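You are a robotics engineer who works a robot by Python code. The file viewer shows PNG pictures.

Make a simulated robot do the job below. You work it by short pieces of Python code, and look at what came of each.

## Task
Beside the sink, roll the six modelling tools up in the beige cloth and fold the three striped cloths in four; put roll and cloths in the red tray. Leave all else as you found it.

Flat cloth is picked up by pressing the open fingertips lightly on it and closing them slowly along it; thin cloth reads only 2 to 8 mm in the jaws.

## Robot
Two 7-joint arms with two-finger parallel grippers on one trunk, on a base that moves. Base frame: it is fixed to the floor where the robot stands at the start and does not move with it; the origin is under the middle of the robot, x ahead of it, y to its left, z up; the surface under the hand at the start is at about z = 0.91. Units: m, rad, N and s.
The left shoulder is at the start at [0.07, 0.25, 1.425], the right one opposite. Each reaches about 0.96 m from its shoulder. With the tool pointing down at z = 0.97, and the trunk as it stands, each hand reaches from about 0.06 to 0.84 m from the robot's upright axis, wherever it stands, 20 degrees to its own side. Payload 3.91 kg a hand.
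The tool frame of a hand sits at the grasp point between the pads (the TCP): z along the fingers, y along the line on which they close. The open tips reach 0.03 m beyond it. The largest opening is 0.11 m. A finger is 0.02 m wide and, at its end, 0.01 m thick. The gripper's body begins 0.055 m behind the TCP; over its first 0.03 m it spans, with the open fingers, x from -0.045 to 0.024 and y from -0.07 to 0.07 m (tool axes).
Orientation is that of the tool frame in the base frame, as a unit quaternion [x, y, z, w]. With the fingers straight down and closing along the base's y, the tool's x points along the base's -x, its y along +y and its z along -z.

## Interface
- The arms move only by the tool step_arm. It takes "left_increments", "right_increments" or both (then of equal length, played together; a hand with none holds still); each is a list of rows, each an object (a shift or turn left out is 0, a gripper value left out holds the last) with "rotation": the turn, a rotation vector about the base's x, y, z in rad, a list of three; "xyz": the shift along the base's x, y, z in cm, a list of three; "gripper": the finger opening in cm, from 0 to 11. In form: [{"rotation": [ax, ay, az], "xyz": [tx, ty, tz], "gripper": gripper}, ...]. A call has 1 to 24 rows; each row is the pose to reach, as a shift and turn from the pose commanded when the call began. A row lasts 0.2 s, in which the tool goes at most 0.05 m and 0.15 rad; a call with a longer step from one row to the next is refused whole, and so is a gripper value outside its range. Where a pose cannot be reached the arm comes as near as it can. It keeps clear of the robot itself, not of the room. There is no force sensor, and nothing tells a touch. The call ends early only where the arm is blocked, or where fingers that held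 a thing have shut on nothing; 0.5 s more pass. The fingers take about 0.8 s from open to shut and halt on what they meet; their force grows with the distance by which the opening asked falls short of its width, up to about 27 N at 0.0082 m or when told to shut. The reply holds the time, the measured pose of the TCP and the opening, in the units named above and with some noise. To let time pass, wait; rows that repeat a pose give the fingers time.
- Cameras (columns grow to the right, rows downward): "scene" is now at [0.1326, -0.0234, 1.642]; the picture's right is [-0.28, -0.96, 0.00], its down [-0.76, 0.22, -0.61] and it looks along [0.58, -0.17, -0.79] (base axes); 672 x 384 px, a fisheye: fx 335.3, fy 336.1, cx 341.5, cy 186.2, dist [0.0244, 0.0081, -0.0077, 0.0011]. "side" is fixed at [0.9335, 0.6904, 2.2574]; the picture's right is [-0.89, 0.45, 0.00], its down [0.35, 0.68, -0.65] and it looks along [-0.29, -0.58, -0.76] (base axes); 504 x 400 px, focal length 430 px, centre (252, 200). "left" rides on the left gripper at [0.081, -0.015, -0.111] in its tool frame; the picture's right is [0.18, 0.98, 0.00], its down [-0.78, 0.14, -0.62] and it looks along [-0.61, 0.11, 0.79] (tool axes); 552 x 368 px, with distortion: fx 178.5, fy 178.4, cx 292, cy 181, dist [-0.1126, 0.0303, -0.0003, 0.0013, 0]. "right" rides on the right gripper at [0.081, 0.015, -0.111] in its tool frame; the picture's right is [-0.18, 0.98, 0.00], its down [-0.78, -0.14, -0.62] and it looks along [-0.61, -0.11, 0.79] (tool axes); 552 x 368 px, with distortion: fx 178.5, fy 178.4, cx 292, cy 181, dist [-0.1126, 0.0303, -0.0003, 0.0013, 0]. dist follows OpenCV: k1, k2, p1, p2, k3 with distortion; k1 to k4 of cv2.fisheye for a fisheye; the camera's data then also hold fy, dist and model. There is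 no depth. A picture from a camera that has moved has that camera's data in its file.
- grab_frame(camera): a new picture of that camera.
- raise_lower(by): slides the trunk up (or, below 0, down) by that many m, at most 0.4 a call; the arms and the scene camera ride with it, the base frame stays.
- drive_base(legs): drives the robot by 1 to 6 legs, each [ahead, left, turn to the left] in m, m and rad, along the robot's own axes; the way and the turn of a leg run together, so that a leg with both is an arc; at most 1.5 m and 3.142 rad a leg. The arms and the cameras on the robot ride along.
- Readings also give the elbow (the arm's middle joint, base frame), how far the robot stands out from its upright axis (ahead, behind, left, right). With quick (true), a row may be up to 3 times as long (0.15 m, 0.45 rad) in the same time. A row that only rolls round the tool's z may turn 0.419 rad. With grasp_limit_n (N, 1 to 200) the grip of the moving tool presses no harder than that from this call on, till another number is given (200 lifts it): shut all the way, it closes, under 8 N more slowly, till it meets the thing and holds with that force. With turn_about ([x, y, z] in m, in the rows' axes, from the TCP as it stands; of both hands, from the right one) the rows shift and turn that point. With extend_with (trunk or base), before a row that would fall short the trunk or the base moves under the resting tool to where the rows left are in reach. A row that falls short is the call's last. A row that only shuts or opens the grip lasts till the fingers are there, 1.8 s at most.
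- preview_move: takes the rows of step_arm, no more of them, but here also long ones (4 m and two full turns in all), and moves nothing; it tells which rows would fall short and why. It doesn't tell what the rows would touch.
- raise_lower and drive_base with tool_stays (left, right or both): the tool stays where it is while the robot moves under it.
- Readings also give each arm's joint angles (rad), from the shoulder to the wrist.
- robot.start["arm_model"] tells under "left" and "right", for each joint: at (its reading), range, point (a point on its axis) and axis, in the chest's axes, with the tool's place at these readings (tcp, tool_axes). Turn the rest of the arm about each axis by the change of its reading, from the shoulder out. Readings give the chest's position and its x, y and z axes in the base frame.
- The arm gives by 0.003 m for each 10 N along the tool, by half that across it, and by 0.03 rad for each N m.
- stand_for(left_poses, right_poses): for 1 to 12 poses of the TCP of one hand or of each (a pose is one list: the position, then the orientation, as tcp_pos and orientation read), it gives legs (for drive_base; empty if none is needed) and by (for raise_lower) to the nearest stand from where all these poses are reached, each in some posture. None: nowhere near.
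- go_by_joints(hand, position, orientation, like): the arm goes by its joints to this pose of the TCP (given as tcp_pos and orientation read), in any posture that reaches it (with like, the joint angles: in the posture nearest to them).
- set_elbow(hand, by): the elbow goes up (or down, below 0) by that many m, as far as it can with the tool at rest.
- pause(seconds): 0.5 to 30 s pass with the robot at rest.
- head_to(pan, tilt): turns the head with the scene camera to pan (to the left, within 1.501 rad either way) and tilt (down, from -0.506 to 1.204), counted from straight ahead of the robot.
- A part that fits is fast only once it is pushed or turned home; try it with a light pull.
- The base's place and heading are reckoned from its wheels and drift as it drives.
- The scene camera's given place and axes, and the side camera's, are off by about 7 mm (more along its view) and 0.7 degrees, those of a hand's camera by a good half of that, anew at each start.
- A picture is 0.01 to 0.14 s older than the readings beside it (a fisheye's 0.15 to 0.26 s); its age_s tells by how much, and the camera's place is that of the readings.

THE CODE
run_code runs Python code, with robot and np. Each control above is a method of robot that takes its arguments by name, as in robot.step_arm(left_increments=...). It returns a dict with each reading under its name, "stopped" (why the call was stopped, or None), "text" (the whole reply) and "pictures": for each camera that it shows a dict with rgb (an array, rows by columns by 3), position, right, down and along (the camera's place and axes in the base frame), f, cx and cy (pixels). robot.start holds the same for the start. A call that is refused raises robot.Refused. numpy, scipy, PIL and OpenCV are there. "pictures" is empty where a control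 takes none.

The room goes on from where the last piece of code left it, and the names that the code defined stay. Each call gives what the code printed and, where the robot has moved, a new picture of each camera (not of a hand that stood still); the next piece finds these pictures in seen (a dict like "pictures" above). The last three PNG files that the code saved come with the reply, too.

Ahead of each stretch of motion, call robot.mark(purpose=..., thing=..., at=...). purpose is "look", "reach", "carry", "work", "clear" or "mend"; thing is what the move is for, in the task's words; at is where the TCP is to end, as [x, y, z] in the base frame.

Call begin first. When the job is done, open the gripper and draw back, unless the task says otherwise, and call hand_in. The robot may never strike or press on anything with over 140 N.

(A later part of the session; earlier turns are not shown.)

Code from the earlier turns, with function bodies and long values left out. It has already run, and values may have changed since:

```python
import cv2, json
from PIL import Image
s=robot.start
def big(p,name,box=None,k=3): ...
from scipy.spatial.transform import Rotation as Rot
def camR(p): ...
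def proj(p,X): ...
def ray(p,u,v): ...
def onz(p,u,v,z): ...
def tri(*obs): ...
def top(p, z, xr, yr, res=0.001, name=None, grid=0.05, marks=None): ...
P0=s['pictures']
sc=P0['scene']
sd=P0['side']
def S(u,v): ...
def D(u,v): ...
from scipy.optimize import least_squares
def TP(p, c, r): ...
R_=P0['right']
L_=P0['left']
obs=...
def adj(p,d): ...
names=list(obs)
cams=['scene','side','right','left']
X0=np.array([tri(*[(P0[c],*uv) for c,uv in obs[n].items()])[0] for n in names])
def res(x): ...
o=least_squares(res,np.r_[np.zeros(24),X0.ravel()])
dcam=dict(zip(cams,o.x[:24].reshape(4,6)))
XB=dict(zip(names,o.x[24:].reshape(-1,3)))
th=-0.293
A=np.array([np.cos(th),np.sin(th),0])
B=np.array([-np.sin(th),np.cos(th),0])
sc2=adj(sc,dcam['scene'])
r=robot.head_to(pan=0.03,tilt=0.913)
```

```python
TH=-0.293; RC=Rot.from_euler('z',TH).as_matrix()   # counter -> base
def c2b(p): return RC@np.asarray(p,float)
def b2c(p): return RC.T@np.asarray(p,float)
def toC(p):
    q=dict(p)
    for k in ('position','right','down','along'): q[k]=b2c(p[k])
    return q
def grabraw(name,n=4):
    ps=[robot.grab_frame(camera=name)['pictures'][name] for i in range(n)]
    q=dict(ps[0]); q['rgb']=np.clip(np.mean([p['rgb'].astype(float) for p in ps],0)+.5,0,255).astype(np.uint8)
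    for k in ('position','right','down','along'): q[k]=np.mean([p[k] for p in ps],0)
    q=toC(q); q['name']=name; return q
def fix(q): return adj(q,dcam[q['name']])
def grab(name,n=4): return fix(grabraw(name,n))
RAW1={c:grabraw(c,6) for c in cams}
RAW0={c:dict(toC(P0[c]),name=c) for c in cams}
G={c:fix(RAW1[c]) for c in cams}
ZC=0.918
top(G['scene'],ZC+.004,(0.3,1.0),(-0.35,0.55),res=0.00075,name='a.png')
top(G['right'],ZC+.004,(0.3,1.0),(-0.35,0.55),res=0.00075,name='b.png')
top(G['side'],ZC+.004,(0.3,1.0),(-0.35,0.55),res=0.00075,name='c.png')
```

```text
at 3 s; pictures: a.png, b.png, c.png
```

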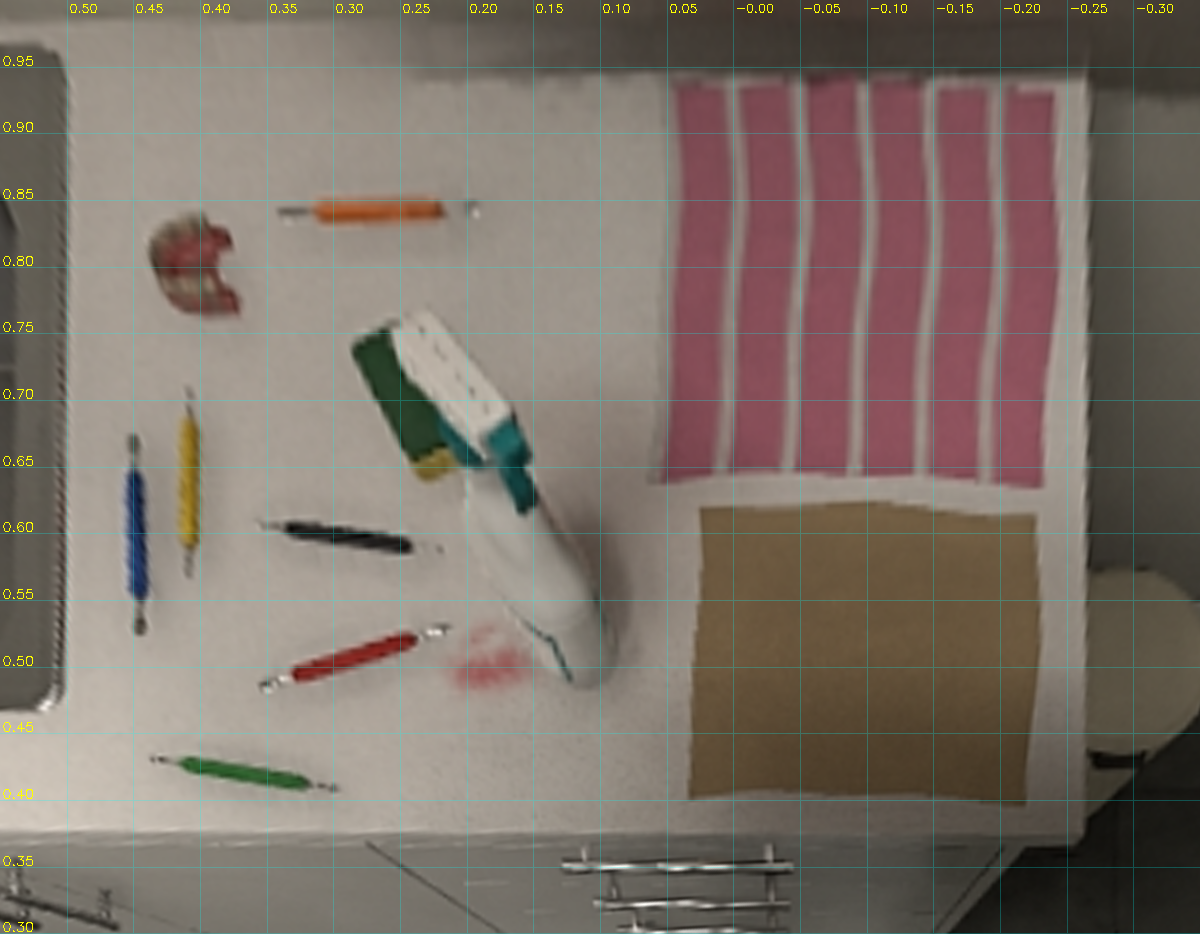

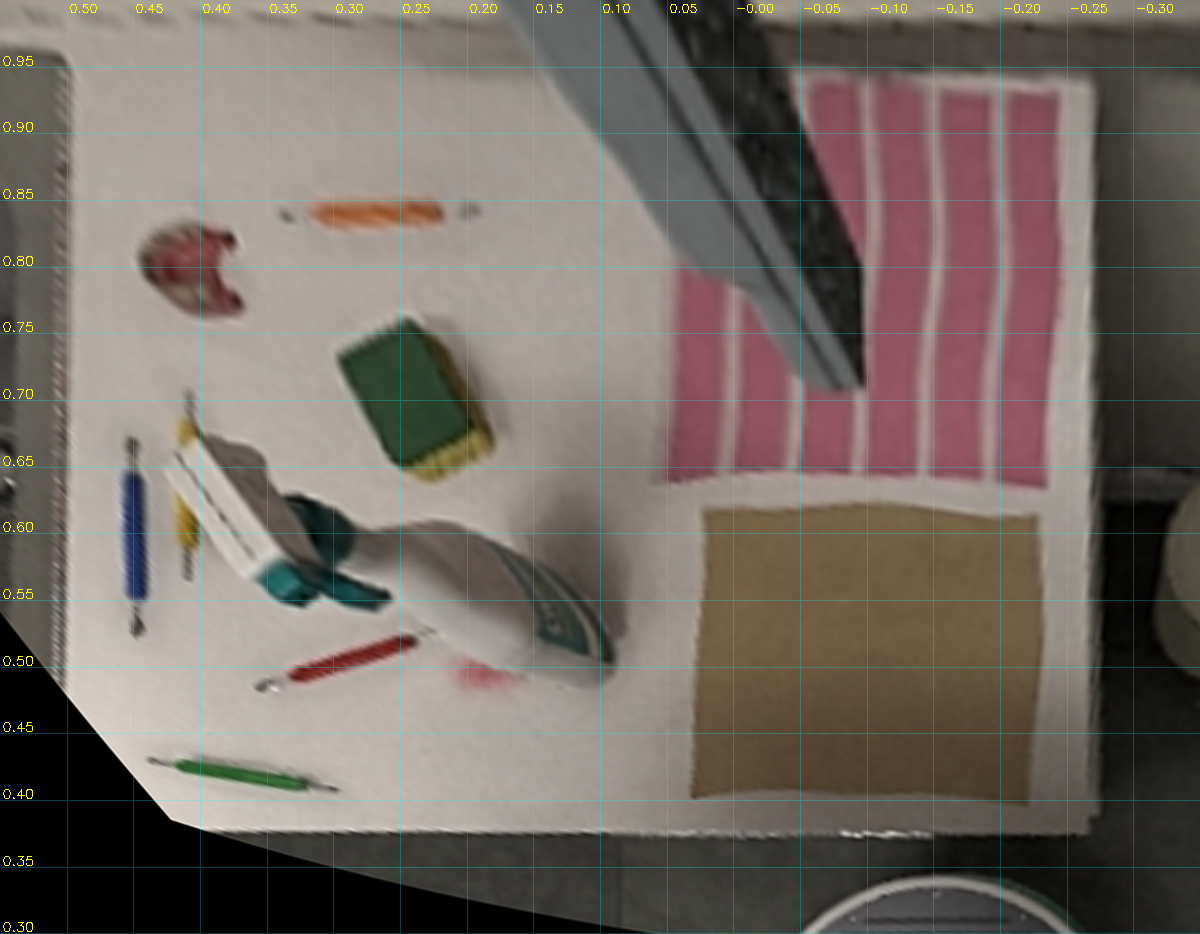

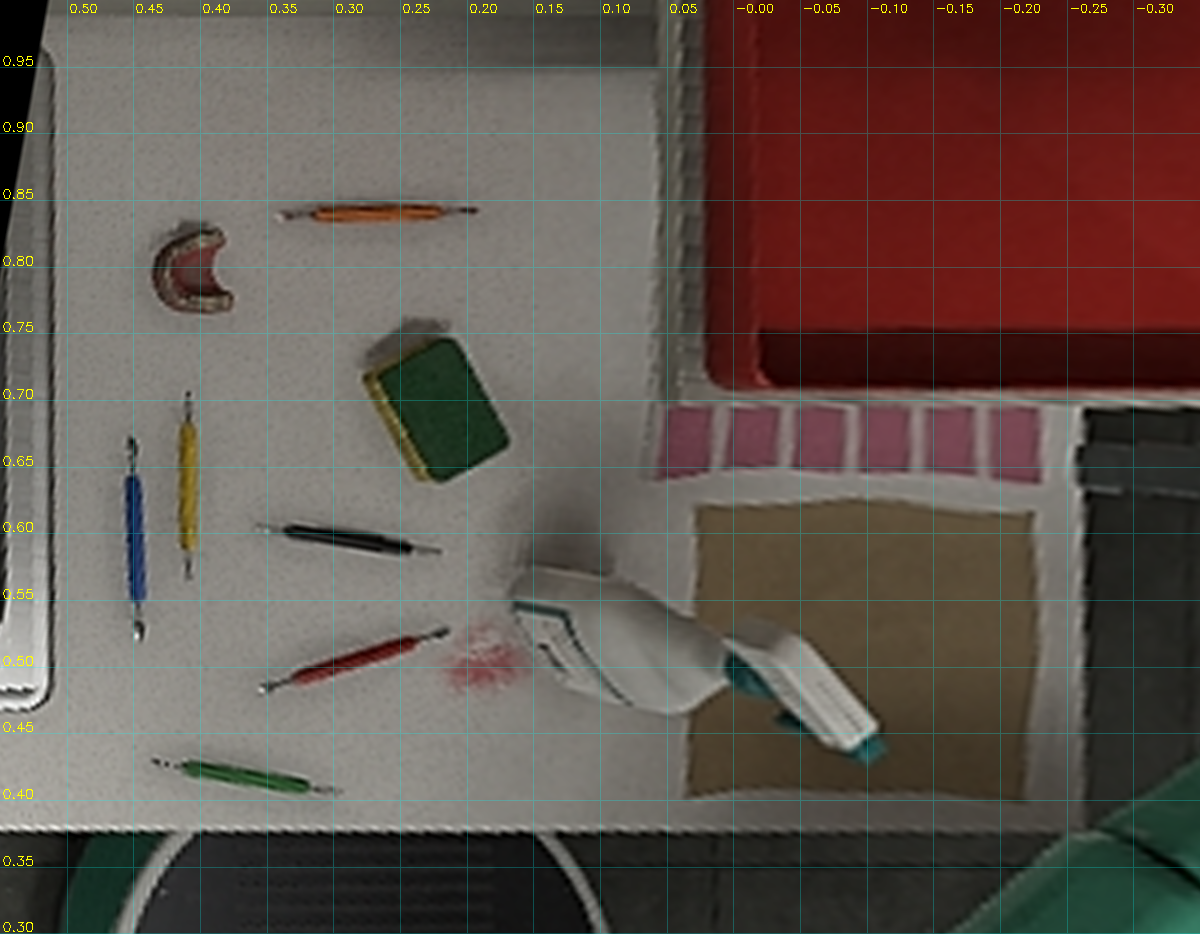

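```python
from scipy.interpolate import PchipInterpolator
def RP(c,r): return (1.0-r*0.00075,0.55-c*0.00075,ZC+.004)
for nm,o_ in {'nozzle':[('scene',508,432),('right',280,577),('side',872,746)],'headrear':[('scene',410,320),('right',183,450),('side',772,642)]}.items():
    print(nm,tri(*[(G[c],*proj(G[c],RP(u,v))[0]) for c,u,v in o_]))
R0=np.diag([-1.,1,-1])
def ORI(yaw,la=0,lb=0): # degrees; la, lb: wrist leans toward +a, +b
    return Rot.from_rotvec(np.radians([-lb,la,0])).as_matrix()@Rot.from_euler('z',yaw,degrees=True).as_matrix()@R0
AM=robot.start['arm_model']
ST={}
def upd(r):
    global ST
    ST={k:v for k,v in r.items() if k!='pictures'}
upd(r)
def chest():
    return b2c(ST['chest position']), RC.T@np.array(ST['chest axes']).T
def FK(h,q,dz=0):
    m=AM[h]; Rm=np.eye(3); t=np.zeros(3); pts=[];ax=[]
    for i in range(7):
        p=np.array(m['point'][i]);a=np.array(m['axis'][i]);a=a/np.linalg.norm(a)
        pts.append(Rm@p+t); ax.append(Rm@a)
        Ri=Rot.from_rotvec(a*(q[i]-m['at'][i])).as_matrix()
        t=Rm@(p-Ri@p)+t; Rm=Rm@Ri
    cp,cR=chest(); cp=cp+[0,0,dz]
    return cp+cR@(Rm@np.array(m['tcp'])+t), cR@Rm@np.array(m['tool_axes']).T, np.array(pts)@cR.T+cp, np.array(ax)@cR.T
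def IK(h,q,p,Rt,dz=0,it=12):
    q=np.array(q,float); rg=np.array(AM[h]['range'])
    for i in range(it):
        x,Rm,pts,ax=FK(h,q,dz)
        e=np.r_[p-x,0.3*Rot.from_matrix(Rt@Rm.T).as_rotvec()]
        if np.linalg.norm(e)<2e-4: break
        J=np.vstack([np.cross(ax,x-pts).T,0.3*ax.T])
        w=np.clip(np.minimum(q-rg[:,0],rg[:,1]-q)/0.4,0.05,1); Jw=J*w
        q=np.clip(q+w*(Jw.T@np.linalg.solve(Jw@Jw.T+1e-4*np.eye(6),e)),rg[:,0],rg[:,1])
    return q,np.linalg.norm(e)
def meas(h):
    return b2c(ST[h+'_tcp_pos']), RC.T@Rot.from_quat(ST[h+'_orientation']).as_matrix()
def params(p,Rm,yaw_near=0):
    up=-Rm[:,2]; ang=np.degrees(np.arccos(np.clip(up[2],-1,1))); n=np.hypot(up[0],up[1])+1e-12
    la,lb=ang*up[0]/n,ang*up[1]/n
    Y=Rot.from_rotvec(np.radians([-lb,la,0])).as_matrix().T@Rm@R0.T
    y=np.degrees(np.arctan2(Y[1,0],Y[0,0])); y+=360*round((yaw_near-y)/360)
    return np.r_[p,y,la,lb]
CMD={h:params(*meas(h)) for h in ('left','right')}; GR={'left':11.,'right':11.}
def resync(h): CMD[h]=params(*meas(h),CMD[h][3])
def sdbox(P,lo,hi,ang=0,c=None):
    if ang: 
        P=(P-c)@Rot.from_euler('z',ang,degrees=True).as_matrix()
    d=np.maximum(np.array(lo)-P,P-np.array(hi)); return np.linalg.norm(np.maximum(d,0),axis=1)+np.minimum(d.max(1),0)
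OBS={'shelf':lambda P:sdbox(P,[.695,-.585,1.222],[.99,.262,1.253]),
 'tray':lambda P:np.maximum(sdbox(P,[.705,-.093,1.25],[.98,.248,1.299]),-sdbox(P,[.715,-.083,1.258],[.97,.238,1.6])),
 'bottle':lambda P:sdbox(P,[-.052,-.026,0.9],[.048,.026,1.18],37,np.array([.53,.127,0])),
 'wall':lambda P:0.98-P[:,0],
 'sponge':lambda P:sdbox(P,[-.047,-.033,0.9],[.047,.033,0.95],30,np.array([.695,.232,0])),
 'denture':lambda P:sdbox(P,[.765,.375,0.9],[.835,.44,0.94]),
 'counter':lambda P:sdbox(P,[.374,-.262,0],[1,1.5,ZC])}
def boxpts(lo,hi,n=(2,5,2)):
    return np.array(np.meshgrid(*[np.linspace(lo[i],hi[i],n[i]) for i in range(3)])).reshape(3,-1).T
def body(h,p,Rm,g,elbow=None,sh=None):
    w=g/200
    parts={'tip':(np.vstack([boxpts([-.01,w,0],[.01,w+.01,.03],(2,2,2)),boxpts([-.01,-w-.01,0],[.01,-w,.03],(2,2,2))]),0),
     'finger':(np.vstack([boxpts([-.012,w,-.055],[.012,w+.02,0],(2,2,3)),boxpts([-.012,-w-.02,-.055],[.012,-w,0],(2,2,3))]),0),
     'body':(np.vstack([boxpts([-.045,-.07,-.085],[.024,.07,-.055],(3,5,2)),boxpts([-.045,-.07,-.125],[.03,.07,-.1],(3,5,2))]),0),
     'cam':(np.array([[.085,-.015 if h=='left' else .015,-.115]]),.028),
     'wrist':(np.array([[0,0,-.15],[0,0,-.19]]),.055)}
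    out={k:(v@Rm.T+p,r) for k,(v,r) in parts.items()}
    if elbow is not None:
        wr=p-0.19*Rm[:,2]; out['fore']=(np.linspace(wr,elbow,12),.055); out['upper']=(np.linspace(elbow,sh,8),.07)
    return out
def sample(wps,v0=0.045,w0=0.14,ease=(True,True)):
    # wps: {hand:[[a,b,z,yaw,la,lb],...]}, 'v':[m per row for each stretch]
    hs=[h for h in ('left','right') if h in wps]; n=len(wps[hs[0]])
    K={h:np.vstack([CMD[h],np.array(wps[h],float)]) for h in hs}
    v=np.array(wps.get('v',[v0]*n),float)
    L=np.zeros(n)
    for h in hs:
        d=np.diff(K[h],axis=0)
        L=np.maximum(L,np.maximum(np.linalg.norm(d[:,:3],axis=1)/v,np.radians(np.linalg.norm(d[:,3:],axis=1))/w0))
    t=np.r_[0,np.cumsum(np.maximum(L,0.3))]; tt=np.linspace(0,t[-1],500)
    Dn={h:PchipInterpolator(t,K[h])(tt) for h in hs}
    seg=np.clip(np.searchsorted(t,tt[:-1],side='right')-1,0,n-1); c=np.zeros(499)
    for h in hs:
        d=np.diff(Dn[h],axis=0); Rs=Rot.from_matrix([ORI(*x[3:]) for x in Dn[h]])
        c=np.maximum(c,np.maximum(np.linalg.norm(d[:,:3],axis=1)/v[seg],(Rs[1:]*Rs[:-1].inv()).magnitude()/w0))
    c=np.maximum(c,1e-6); s=np.cumsum(c)-c/2; T=c.sum(); f=np.ones(499)
    if ease[0]: f=np.minimum(f,np.sqrt((s+0.08)/1.0))
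    if ease[1]: f=np.minimum(f,np.sqrt((T-s+0.08)/1.0))
    cc=np.r_[0,np.cumsum(c/f)]; N=max(1,int(np.ceil(cc[-1]-0.02)))
    ts=np.interp(np.linspace(0,cc[-1],N+1)[1:],cc,tt)
    rows={h:PchipInterpolator(t,K[h])(ts) for h in hs}
    rows['k']=np.interp(ts,t,np.arange(n+1))
    return rows
def check(rows,g=None,dz=0,verbose=True):
    res={};B={}
    N=len(rows['k'])
    for h in ('left','right'):
        q=np.array(ST[h+'_joint angles']); B[h]=[]
        if h not in rows:
            x,Rm,pts,ax=FK(h,q); B[h]=[body(h,x,Rm,GR[h],pts[3],pts[1])]*N; continue
        emax=0; lim=9
        for i,x in enumerate(rows[h]):
            Rm=ORI(*x[3:]); q,e=IK(h,q,x[:3],Rm,dz); emax=max(emax,e); pts=FK(h,q,dz)[2]
            rg=np.array(AM[h]['range']); lim=min(lim,np.minimum(q-rg[:,0],rg[:,1]-q).min())
            bd=body(h,x[:3],Rm,GR[h] if g is None else g,pts[3],pts[1]); B[h].append(bd)
            for pn,(P,r) in bd.items():
                for on,f in OBS.items():
                    if on=='counter' and pn in('tip','finger'): continue
                    d=f(P).min()-r
                    if d<res.get((h,on),(9,))[0]: res[(h,on)]=(round(float(d),3),pn,i)
        if verbose: print(h,'rows',N,'ik err %.4f lim %.2f'%(emax,lim),'q',q.round(2),'elbow',pts[3].round(3))
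    for i in range(N):
        for p1,(P1,r1) in B['left'][i].items():
            for p2,(P2,r2) in B['right'][i].items():
                d=np.linalg.norm(P1[:,None]-P2[None],axis=2).min()-r1-r2
                if d<res.get('arms',(9,))[0]: res['arms']=(round(float(d),3),p1,p2,i)
    if verbose: print({k:v for k,v in res.items() if v[0]<0.05})
    return res
def incs(h,xs,base,gs=None):
    out=[];Rb=ORI(*base[3:])
    for i,x in enumerate(xs):
        row={'xyz':[float(t) for t in c2b(x[:3]-base[:3])*100],'rotation':[float(t) for t in c2b(Rot.from_matrix(ORI(*x[3:])@Rb.T).as_rotvec())]}
        if gs is not None and gs[i] is not None: row['gripper']=float(gs[i])
        out.append(row)
    return out
def preview(rows):
    hs=[h for h in ('left','right') if h in rows]; N=len(rows['k'])
    idx=np.unique(np.round(np.linspace(0,N-1,min(N,24))).astype(int))
    r=robot.preview_move(**{h+'_increments':incs(h,rows[h][idx],CMD[h]) for h in hs}); print(r['text']); return r
def show(hs=('left','right')):
    for h in hs:
        m=params(*meas(h),CMD[h][3])
        print(h,'at',m[:3].round(4),m[3:].round(1),'err mm',((m[:3]-CMD[h][:3])*1000).round(1),'w',ST[h+'_width'],'elbow',b2c(ST[h+'_elbow']).round(3),'q',np.round(ST[h+'_joint angles'],2))
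    print('t',ST['time_s'],'chest z',ST['chest position'][2])
def play(rows,grip=None,quiet=False,**kw):
    # grip: {hand:{row index:opening in cm}}
    hs=[h for h in ('left','right') if h in rows]; N=len(rows['k'])
    gs={h:[None]*N for h in hs}
    for h,d in (grip or {}).items():
        for i,val in d.items(): gs[h][i]=val
    nch=int(np.ceil(N/24)); cuts=np.round(np.linspace(0,N,nch+1)).astype(int)
    for i0,i1 in zip(cuts[:-1],cuts[1:]):
        r=robot.step_arm(**{h+'_increments':incs(h,rows[h][i0:i1],CMD[h],gs[h][i0:i1]) for h in hs},**kw); upd(r)
        for h in hs:
            CMD[h]=np.array(rows[h][i1-1])
            for val in gs[h][i0:i1]:
                if val is not None: GR[h]=val
        if r['stopped']:
            print('STOPPED',r['text'])
            for h in hs: resync(h)
            show(hs); raise RuntimeError('stopped')
    if not quiet: show(hs)
    return r
def mark(purpose,thing,p): robot.mark(purpose=purpose,thing=thing,at=[float(t) for t in c2b(np.array(p[:3])).round(4)])
def tipat(a,b,z,yaw,la=0,lb=0):
    # pose whose fingertip centre is at a,b,z
    return np.r_[np.array([a,b,z])-0.03*ORI(yaw,la,lb)[:,2],yaw,la,lb]
show()
for h in ('left','right'): print(FK(h,ST[h+'_joint angles'])[0],FK(h,ST[h+'_joint angles'])[2][3])
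rows=sample({'left':[[0.55,0.28,1.33,35,0,0],[0.425,0.365,1.10,78,0,0],[0.419,0.367,1.01,81,0,0]]})
check(rows); r=preview(rows); print(r.keys())
```

```text
nozzle (array([0.4909, 0.0966, 1.1816]), [0.0002, 0.0003, 0.0004])
headrear (array([0.5526, 0.149 , 1.172 ]), [0.0019, 0.0013, 0.0012])
left at [0.6731 0.1281 1.4516] [0.2 0.2 0.1] err mm [0. 0. 0.] w 0.1099 elbow [0.419 0.398 1.589] q [ 2.06  0.51 -1.76  1.4  -1.16  1.7  -2.26]
right at [ 0.4568 -0.2963  1.471 ] [ 0.7  0.1 -0.3] err mm [0. 0. 0.] w 0.1099 elbow [ 0.26  -0.607  1.595] q [ 2.43  1.01 -1.88  2.09 -0.98  1.72 -2.09]
t 3.1 chest z 1.4247
[0.66778903 0.12929497 1.45376475] [0.41876956 0.39855109 1.58936694]
[ 0.45162922 -0.29552768  1.47328469] [ 0.25979481 -0.60696957  1.59445878]
left rows 15 ik err 0.0000 lim 0.28 q [ 1.58  1.28 -2.28  2.11 -1.98  0.98 -0.79] elbow [0.226 0.6   1.413]
{}
every row is in reach
dict_keys(['stopped', 'text', 'every row is in reach', 'pictures'])
at 3 s; pictures: scene, side
```

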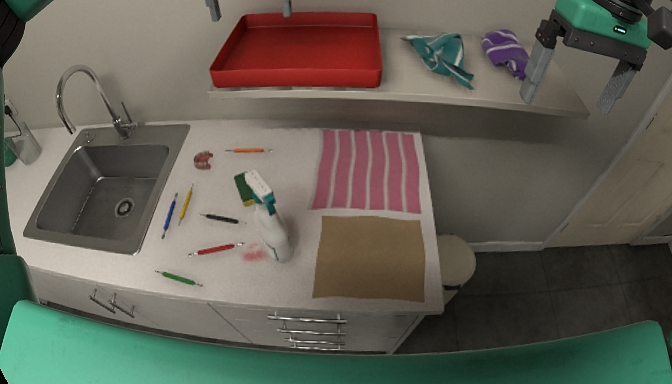

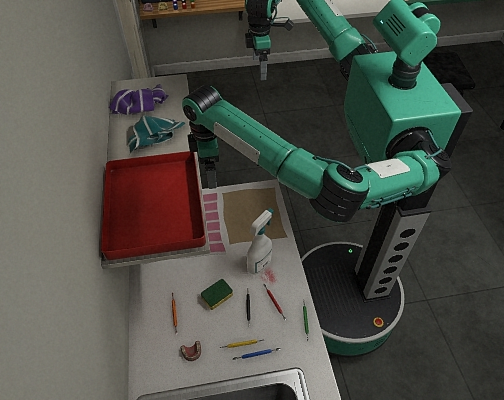

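```python
mark('reach','green modelling tool',[0.419,0.367,0.95])
play(rows,grip={'left':{3:3.5}})
RAWL1=grabraw('left'); q=fix(RAWL1)
big(q,'a.png',k=2.5)
top(q,ZC+.0055,(0.3,0.75),(0.2,0.6),res=0.0005,name='b.png')
```

```text
left at [0.418  0.3681 1.0108] [81.  -0.1 -0.1] err mm [-1.   1.1  0.8] w 0.0348 elbow [0.213 0.604 1.404] q [ 1.48  1.32 -2.17  2.12 -2.    1.02 -0.8 ]
t 7.1 chest z 1.4251
at 7 s; pictures: scene, left, side, a.png, b.png
```

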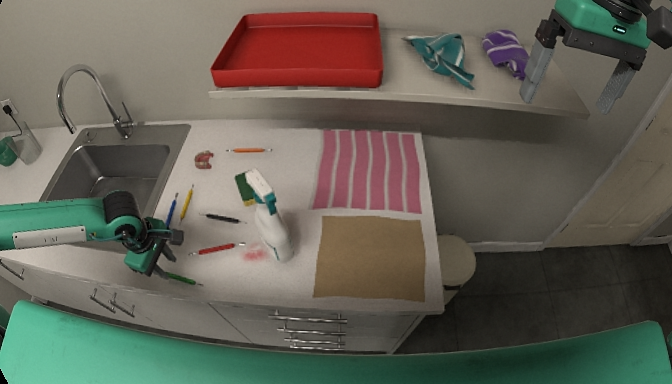

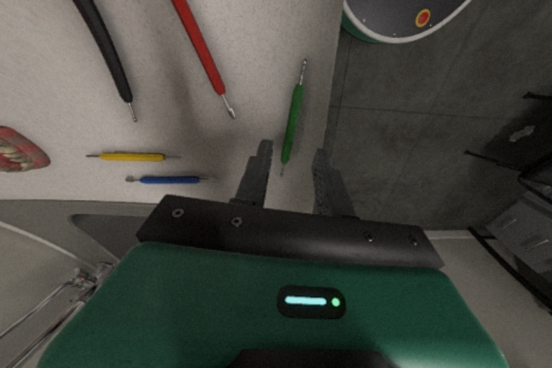

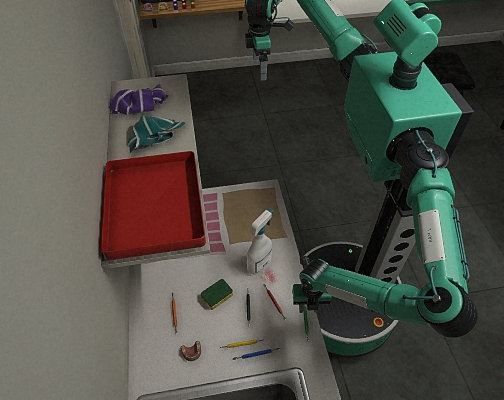

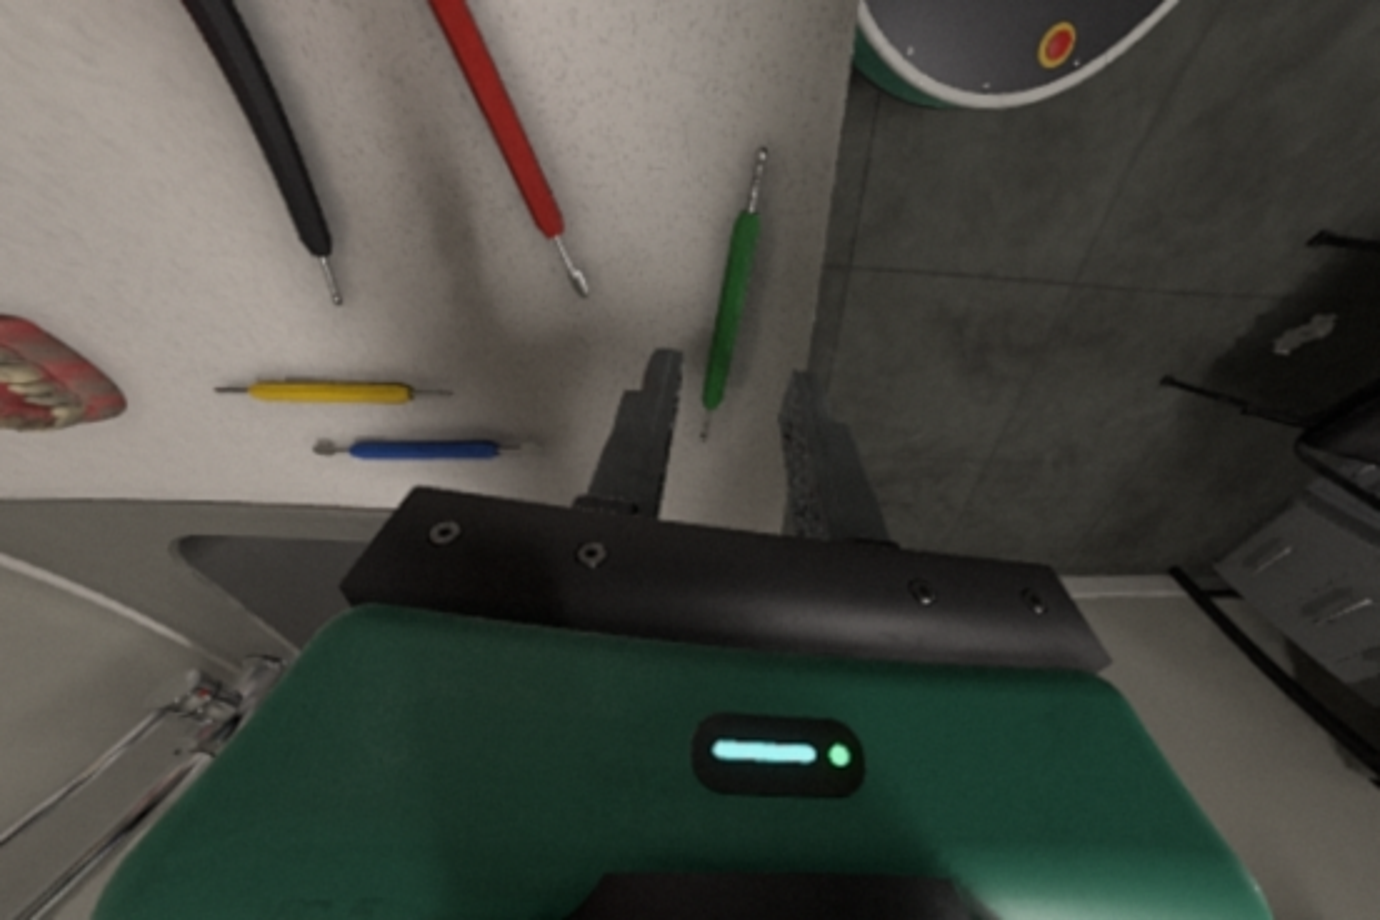

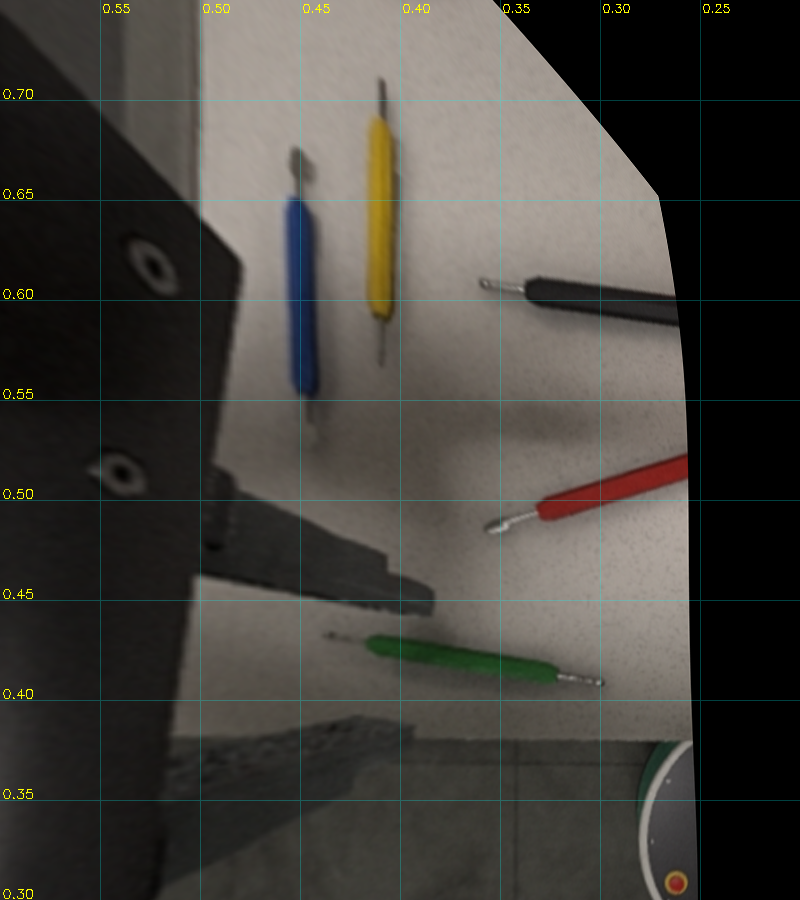

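```python
p,Rm=meas('left')
for nm,c in (('raw',RAWL1),('fix',q)):
    for x in (0.01,0.007):
        P=np.array([[x,-.0174,.03],[x,.0174,.03],[x,-.0274,.03],[x,.0274,.03]])@Rm.T+p
        print(nm,x,((proj(c,P)+.5)*2.5).round(0).tolist())
big(q,'a.png',box=(230,120,360,230),k=9)
def H(u,v,k=2.5,c=None): return (c or q,(u+.5)/k-.5,(v+.5)/k-.5)
def RO(c,u,v): return (G[c],*proj(G[c],RP(u,v))[0])
print('yellow far',tri(H(216,390),RO('side',188,393),RO('scene',189,390),RO('right',188,392)))
print('yellow near',tri(H(453,393),RO('side',188,578),RO('scene',189,577),RO('right',188,579)))
print('green r',tri(H(763,148),RO('side',340,791),RO('scene',339,789),RO('right',339,790)))
print('blue far',tri(H(313,448),RO('side',132,437),RO('scene',133,436),RO('right',132,438)))
```

```text
raw 0.01 [[687.0, 362.0], [784.0, 378.0], [658.0, 357.0], [811.0, 382.0]]
raw 0.007 [[686.0, 370.0], [782.0, 385.0], [658.0, 365.0], [809.0, 389.0]]
fix 0.01 [[689.0, 349.0], [788.0, 365.0], [660.0, 344.0], [815.0, 370.0]]
fix 0.007 [[688.0, 356.0], [785.0, 373.0], [659.0, 352.0], [813.0, 378.0]]
yellow far (array([0.706 , 0.4082, 0.9238]), [0.0019, 0.0016, 0.001, 0.001])
yellow near (array([0.5665, 0.409 , 0.9225]), [0.0012, 0.0002, 0.0011, 0.0009])
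green r (array([0.4078, 0.2964, 0.9223]), [0.0022, 0.0014, 0.0008, 0.0008])
blue far (array([0.6724, 0.4501, 0.9232]), [0.0021, 0.0013, 0.0005, 0.0013])
at 7 s; pictures: a.png
```

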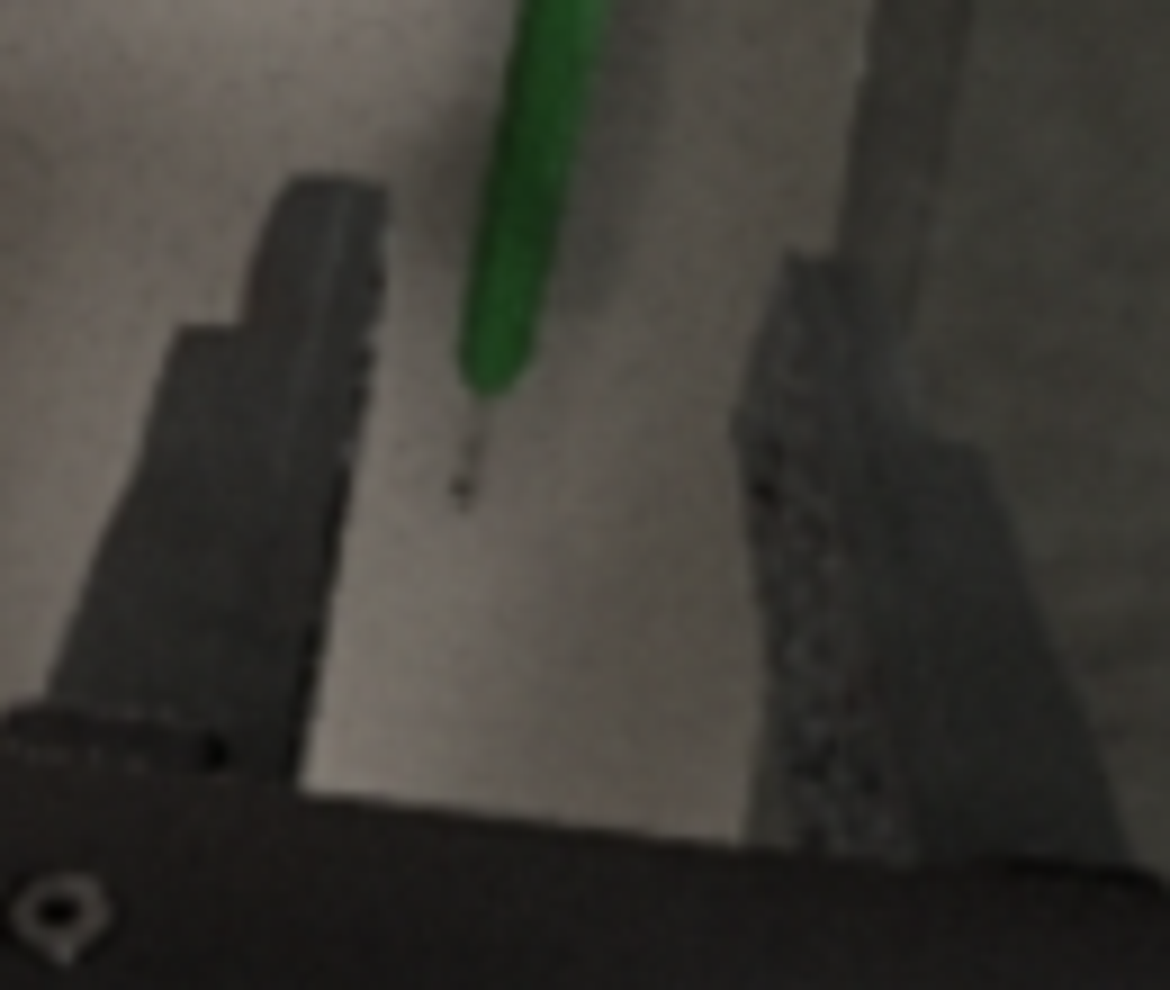

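```python
def avgpose(h,n=8):
    X=[];W=[]
    for i in range(n):
        r=robot.grab_frame(camera='side')
        if h+'_tcp_pos' not in r: print(r.keys()); return
        X.append(params(b2c(r[h+'_tcp_pos']),RC.T@Rot.from_quat(r[h+'_orientation']).as_matrix(),CMD[h][3]));W.append(r[h+'_width'])
    X=np.array(X); print(h,'mean err mm/deg',((X.mean(0)-CMD[h])*[1000,1000,1000,1,1,1]).round(2),'sd',(X.std(0)*[1000,1000,1000,1,1,1]).round(2),'w',np.mean(W).round(4)); return X.mean(0)
avgpose('left')
def grip(h,g,**kw):
    hs=[h] if isinstance(h,str) else h
    r=robot.step_arm(**{k+'_increments':[{'gripper':float(g)}] for k in hs},**kw); upd(r)
    for k in hs: GR[k]=g
    print('grip',[ST[k+'_width'] for k in hs],r['stopped']); return r
rows=sample({'left':[[0.421,0.368,0.947,81,0,0]],'v':[0.02]})
play(rows)
avgpose('left')
grip('left',0,grasp_limit_n=12)
avgpose('left')
q=grab('left'); big(q,'a.png',box=(200,40,400,230),k=5)
```

```text
dict_keys(['stopped', 'text', 'taken', 'pictures'])
left at [0.4195 0.3691 0.9474] [80.9  0.1 -0.1] err mm [-1.5  1.1  0.4] w 0.0348 elbow [0.24  0.593 1.375] q [ 1.3   1.23 -2.12  2.   -2.08  0.91 -0.76]
t 8.5 chest z 1.4255
dict_keys(['stopped', 'text', 'taken', 'pictures'])
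grip [0.0] None
dict_keys(['stopped', 'text', 'taken', 'pictures'])
at 11 s; pictures: scene, left, side, a.png
```

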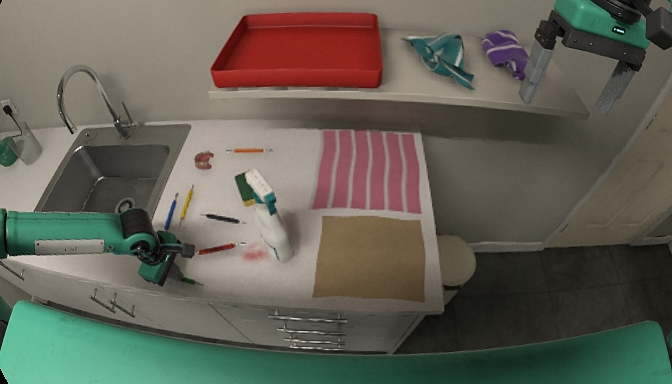

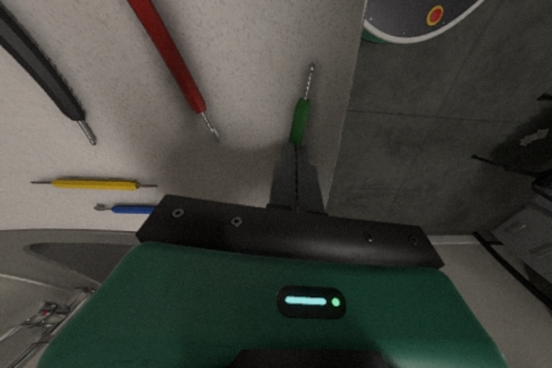

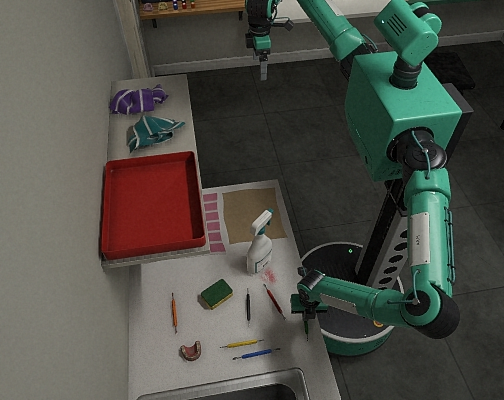

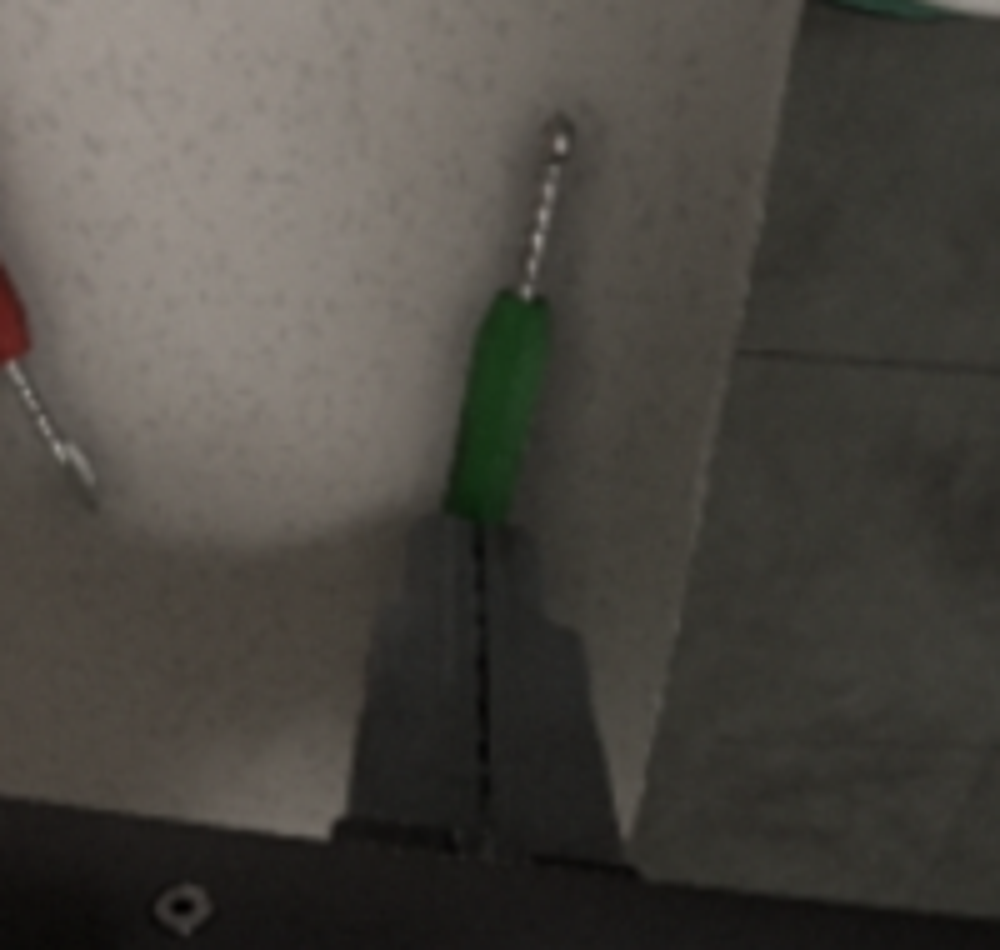

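```python
RAWL2=grabraw('left',6)
c1,c2=fix(RAWL1),fix(RAWL2)
def planefit(c1,c2,xr,yr,zs,res=0.0005,sig=6):
    out=[]
    for z in zs:
        ims=[cv2.cvtColor(top(c,z,xr,yr,res,grid=0),cv2.COLOR_RGB2GRAY).astype(np.float32) for c in (c1,c2)]
        ims=[cv2.GaussianBlur(i,(0,0),1.0)-cv2.GaussianBlur(i,(0,0),sig) for i in ims]
        out.append(np.corrcoef(ims[0].ravel(),ims[1].ravel())[0,1])
    return np.array(out)
zs=np.arange(0.895,0.93,0.001)
for nm,xr,yr in (('speck',(0.43,0.47),(0.295,0.33)),('speck2',(0.385,0.40),(0.295,0.34)),('red',(0.475,0.52),(0.30,0.36)),('black',(0.585,0.62),(0.31,0.37)),('yellow',(0.56,0.71),(0.395,0.42)),('green',(0.40,0.425),(0.29,0.34))):
    for a_,b_ in ((c1,c2),(RAWL1,RAWL2)):
        o_=planefit(a_,b_,xr,yr,zs); print(nm,zs[o_.argmax()].round(3),o_.max().round(2),end=' | ')
    print()
print(c1['position'],c2['position'])
# finger tip from two openings
print(proj(c2,np.array([[.01,0,.03],[.01,0,.025],[.01,0,.02]])@meas('left')[1].T+meas('left')[0]), (200+478/5-.5,40+521/5-.5))
```

```text
speck 0.916 0.81 | speck 0.922 0.75 | 
speck2 0.925 0.78 | speck2 0.925 0.65 | 
red 0.92 0.76 | red 0.922 0.74 | 
black 0.924 0.61 | black 0.924 0.57 | 
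yellow 0.923 0.81 | yellow 0.924 0.8 | 
green 0.907 0.72 | green 0.907 0.64 | 
[0.42048839 0.28917949 1.12138182] [0.42275137 0.28965063 1.0615736 ]
[[295.27689894 142.45659839]
 [295.34727685 145.12081008]
 [295.42148848 147.93435887]] (295.1, 143.7)
at 11 s; pictures: none, as the robot has not moved
```

```python
show(['left'])
def campose(c):
    # TCP pose from a raw hand camera picture (counter frame)
    return c['position']
print(RAWL1['position'],RAWL2['position'])
print(seen['left']['position'], b2c(seen['left']['position']))
top(c2,0.921,(0.36,0.52),(0.26,0.42),res=0.0002,name='a.png',grid=0.01)
```

```text
left at [0.4203 0.3685 0.9509] [80.9 -0.1  0.1] err mm [-0.7  0.5  3.9] w 0.0 elbow [0.239 0.593 1.376] q [ 1.3   1.23 -2.12  2.   -2.07  0.91 -0.77]
t 10.4 chest z 1.4255
[0.41994085 0.28514196 1.1217    ] [0.42220059 0.28561478 1.0619    ]
[0.4867 0.1515 1.0619] [0.42220059 0.28561478 1.0619    ]
at 11 s; pictures: a.png
```

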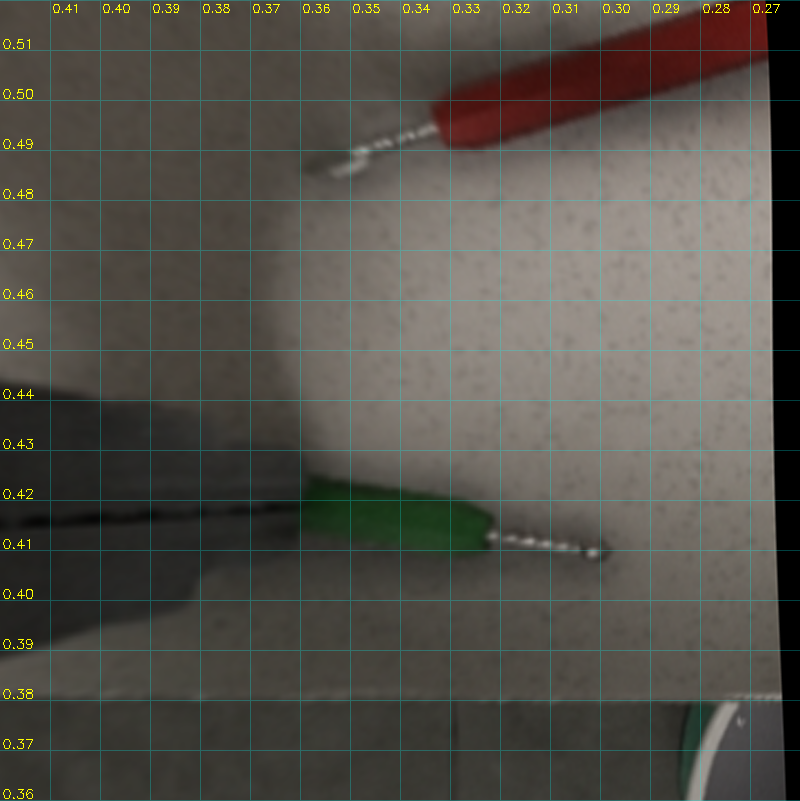

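```python
mark('mend','green modelling tool',[0.421,0.368,0.941])
grip('left',2.5)
rows=sample({'left':[[0.421,0.368,0.9405,81,0,0]],'v':[0.01]})
play(rows)
grip('left',0,grasp_limit_n=12); show(['left'])
q=grab('left'); big(q,'a.png',box=(200,40,400,230),k=5)
```

```text
grip [0.025] None
left at [0.4196 0.3686 0.9413] [80.9 -0.  -0. ] err mm [-1.4  0.6  0.8] w 0.025 elbow [0.242 0.591 1.372] q [ 1.28  1.22 -2.12  1.98 -2.08  0.89 -0.76]
t 12.2 chest z 1.4256
grip [0.0113] None
left at [0.4195 0.369  0.9409] [80.8  0.3  0.2] err mm [-1.5  1.   0.4] w 0.0113 elbow [0.242 0.591 1.372] q [ 1.28  1.22 -2.12  1.98 -2.08  0.89 -0.77]
t 13.3 chest z 1.4256
at 13 s; pictures: scene, left, side, a.png
```

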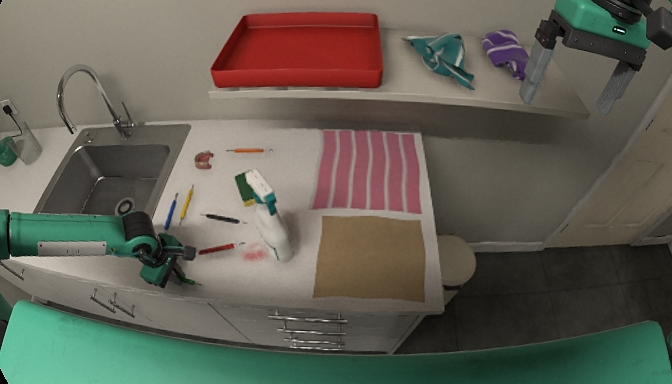

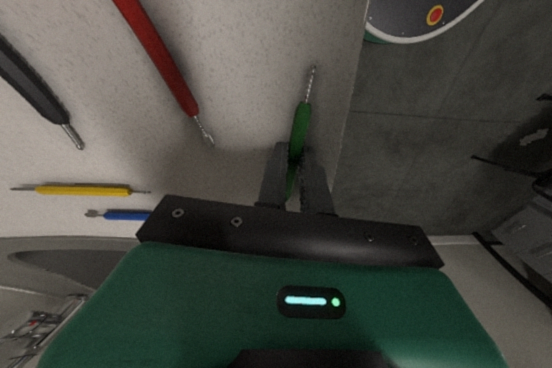

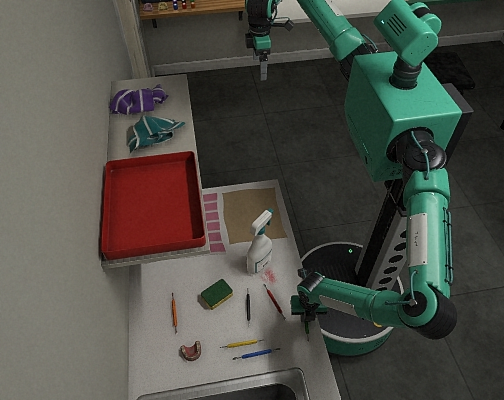

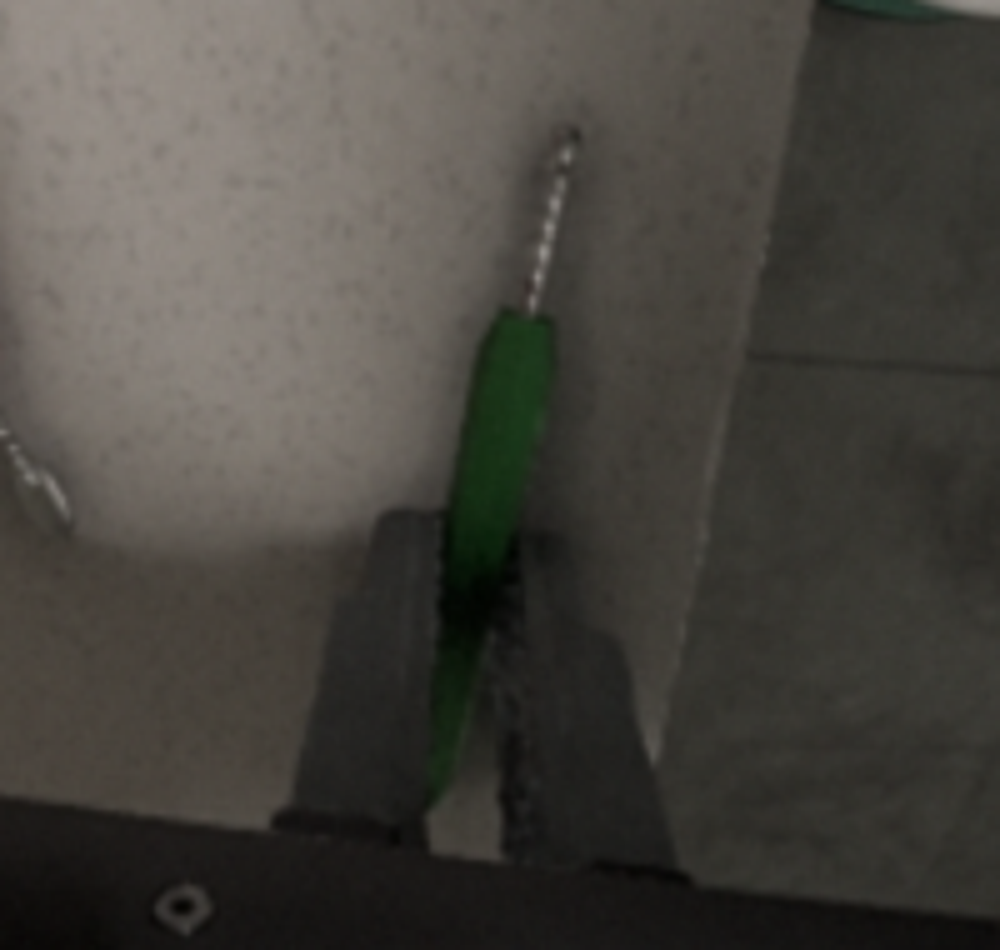

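```python
ZC=0.911; ZT=0.9405
rows=sample({'left':[[0.41,0.35,1.0,76,0,0],[0.37,0.17,1.04,40,0,0],[0.40,-0.02,1.03,8,0,0],[0.505,-0.137,0.985,0,0,0],[0.51,-0.141,0.9435,0,0,0]],'v':[.035,.047,.047,.047,.02]})
check(rows); preview(rows)
```

```text
left rows 18 ik err 0.0001 lim 0.17 q [ 1.25 -0.03 -1.97  1.37 -1.84  1.14 -1.62] elbow [0.475 0.192 1.293]
{('left', 'bottle'): (-0.001, 'fore', 17)}
every row is in reach
at 13 s; pictures: scene, side
```

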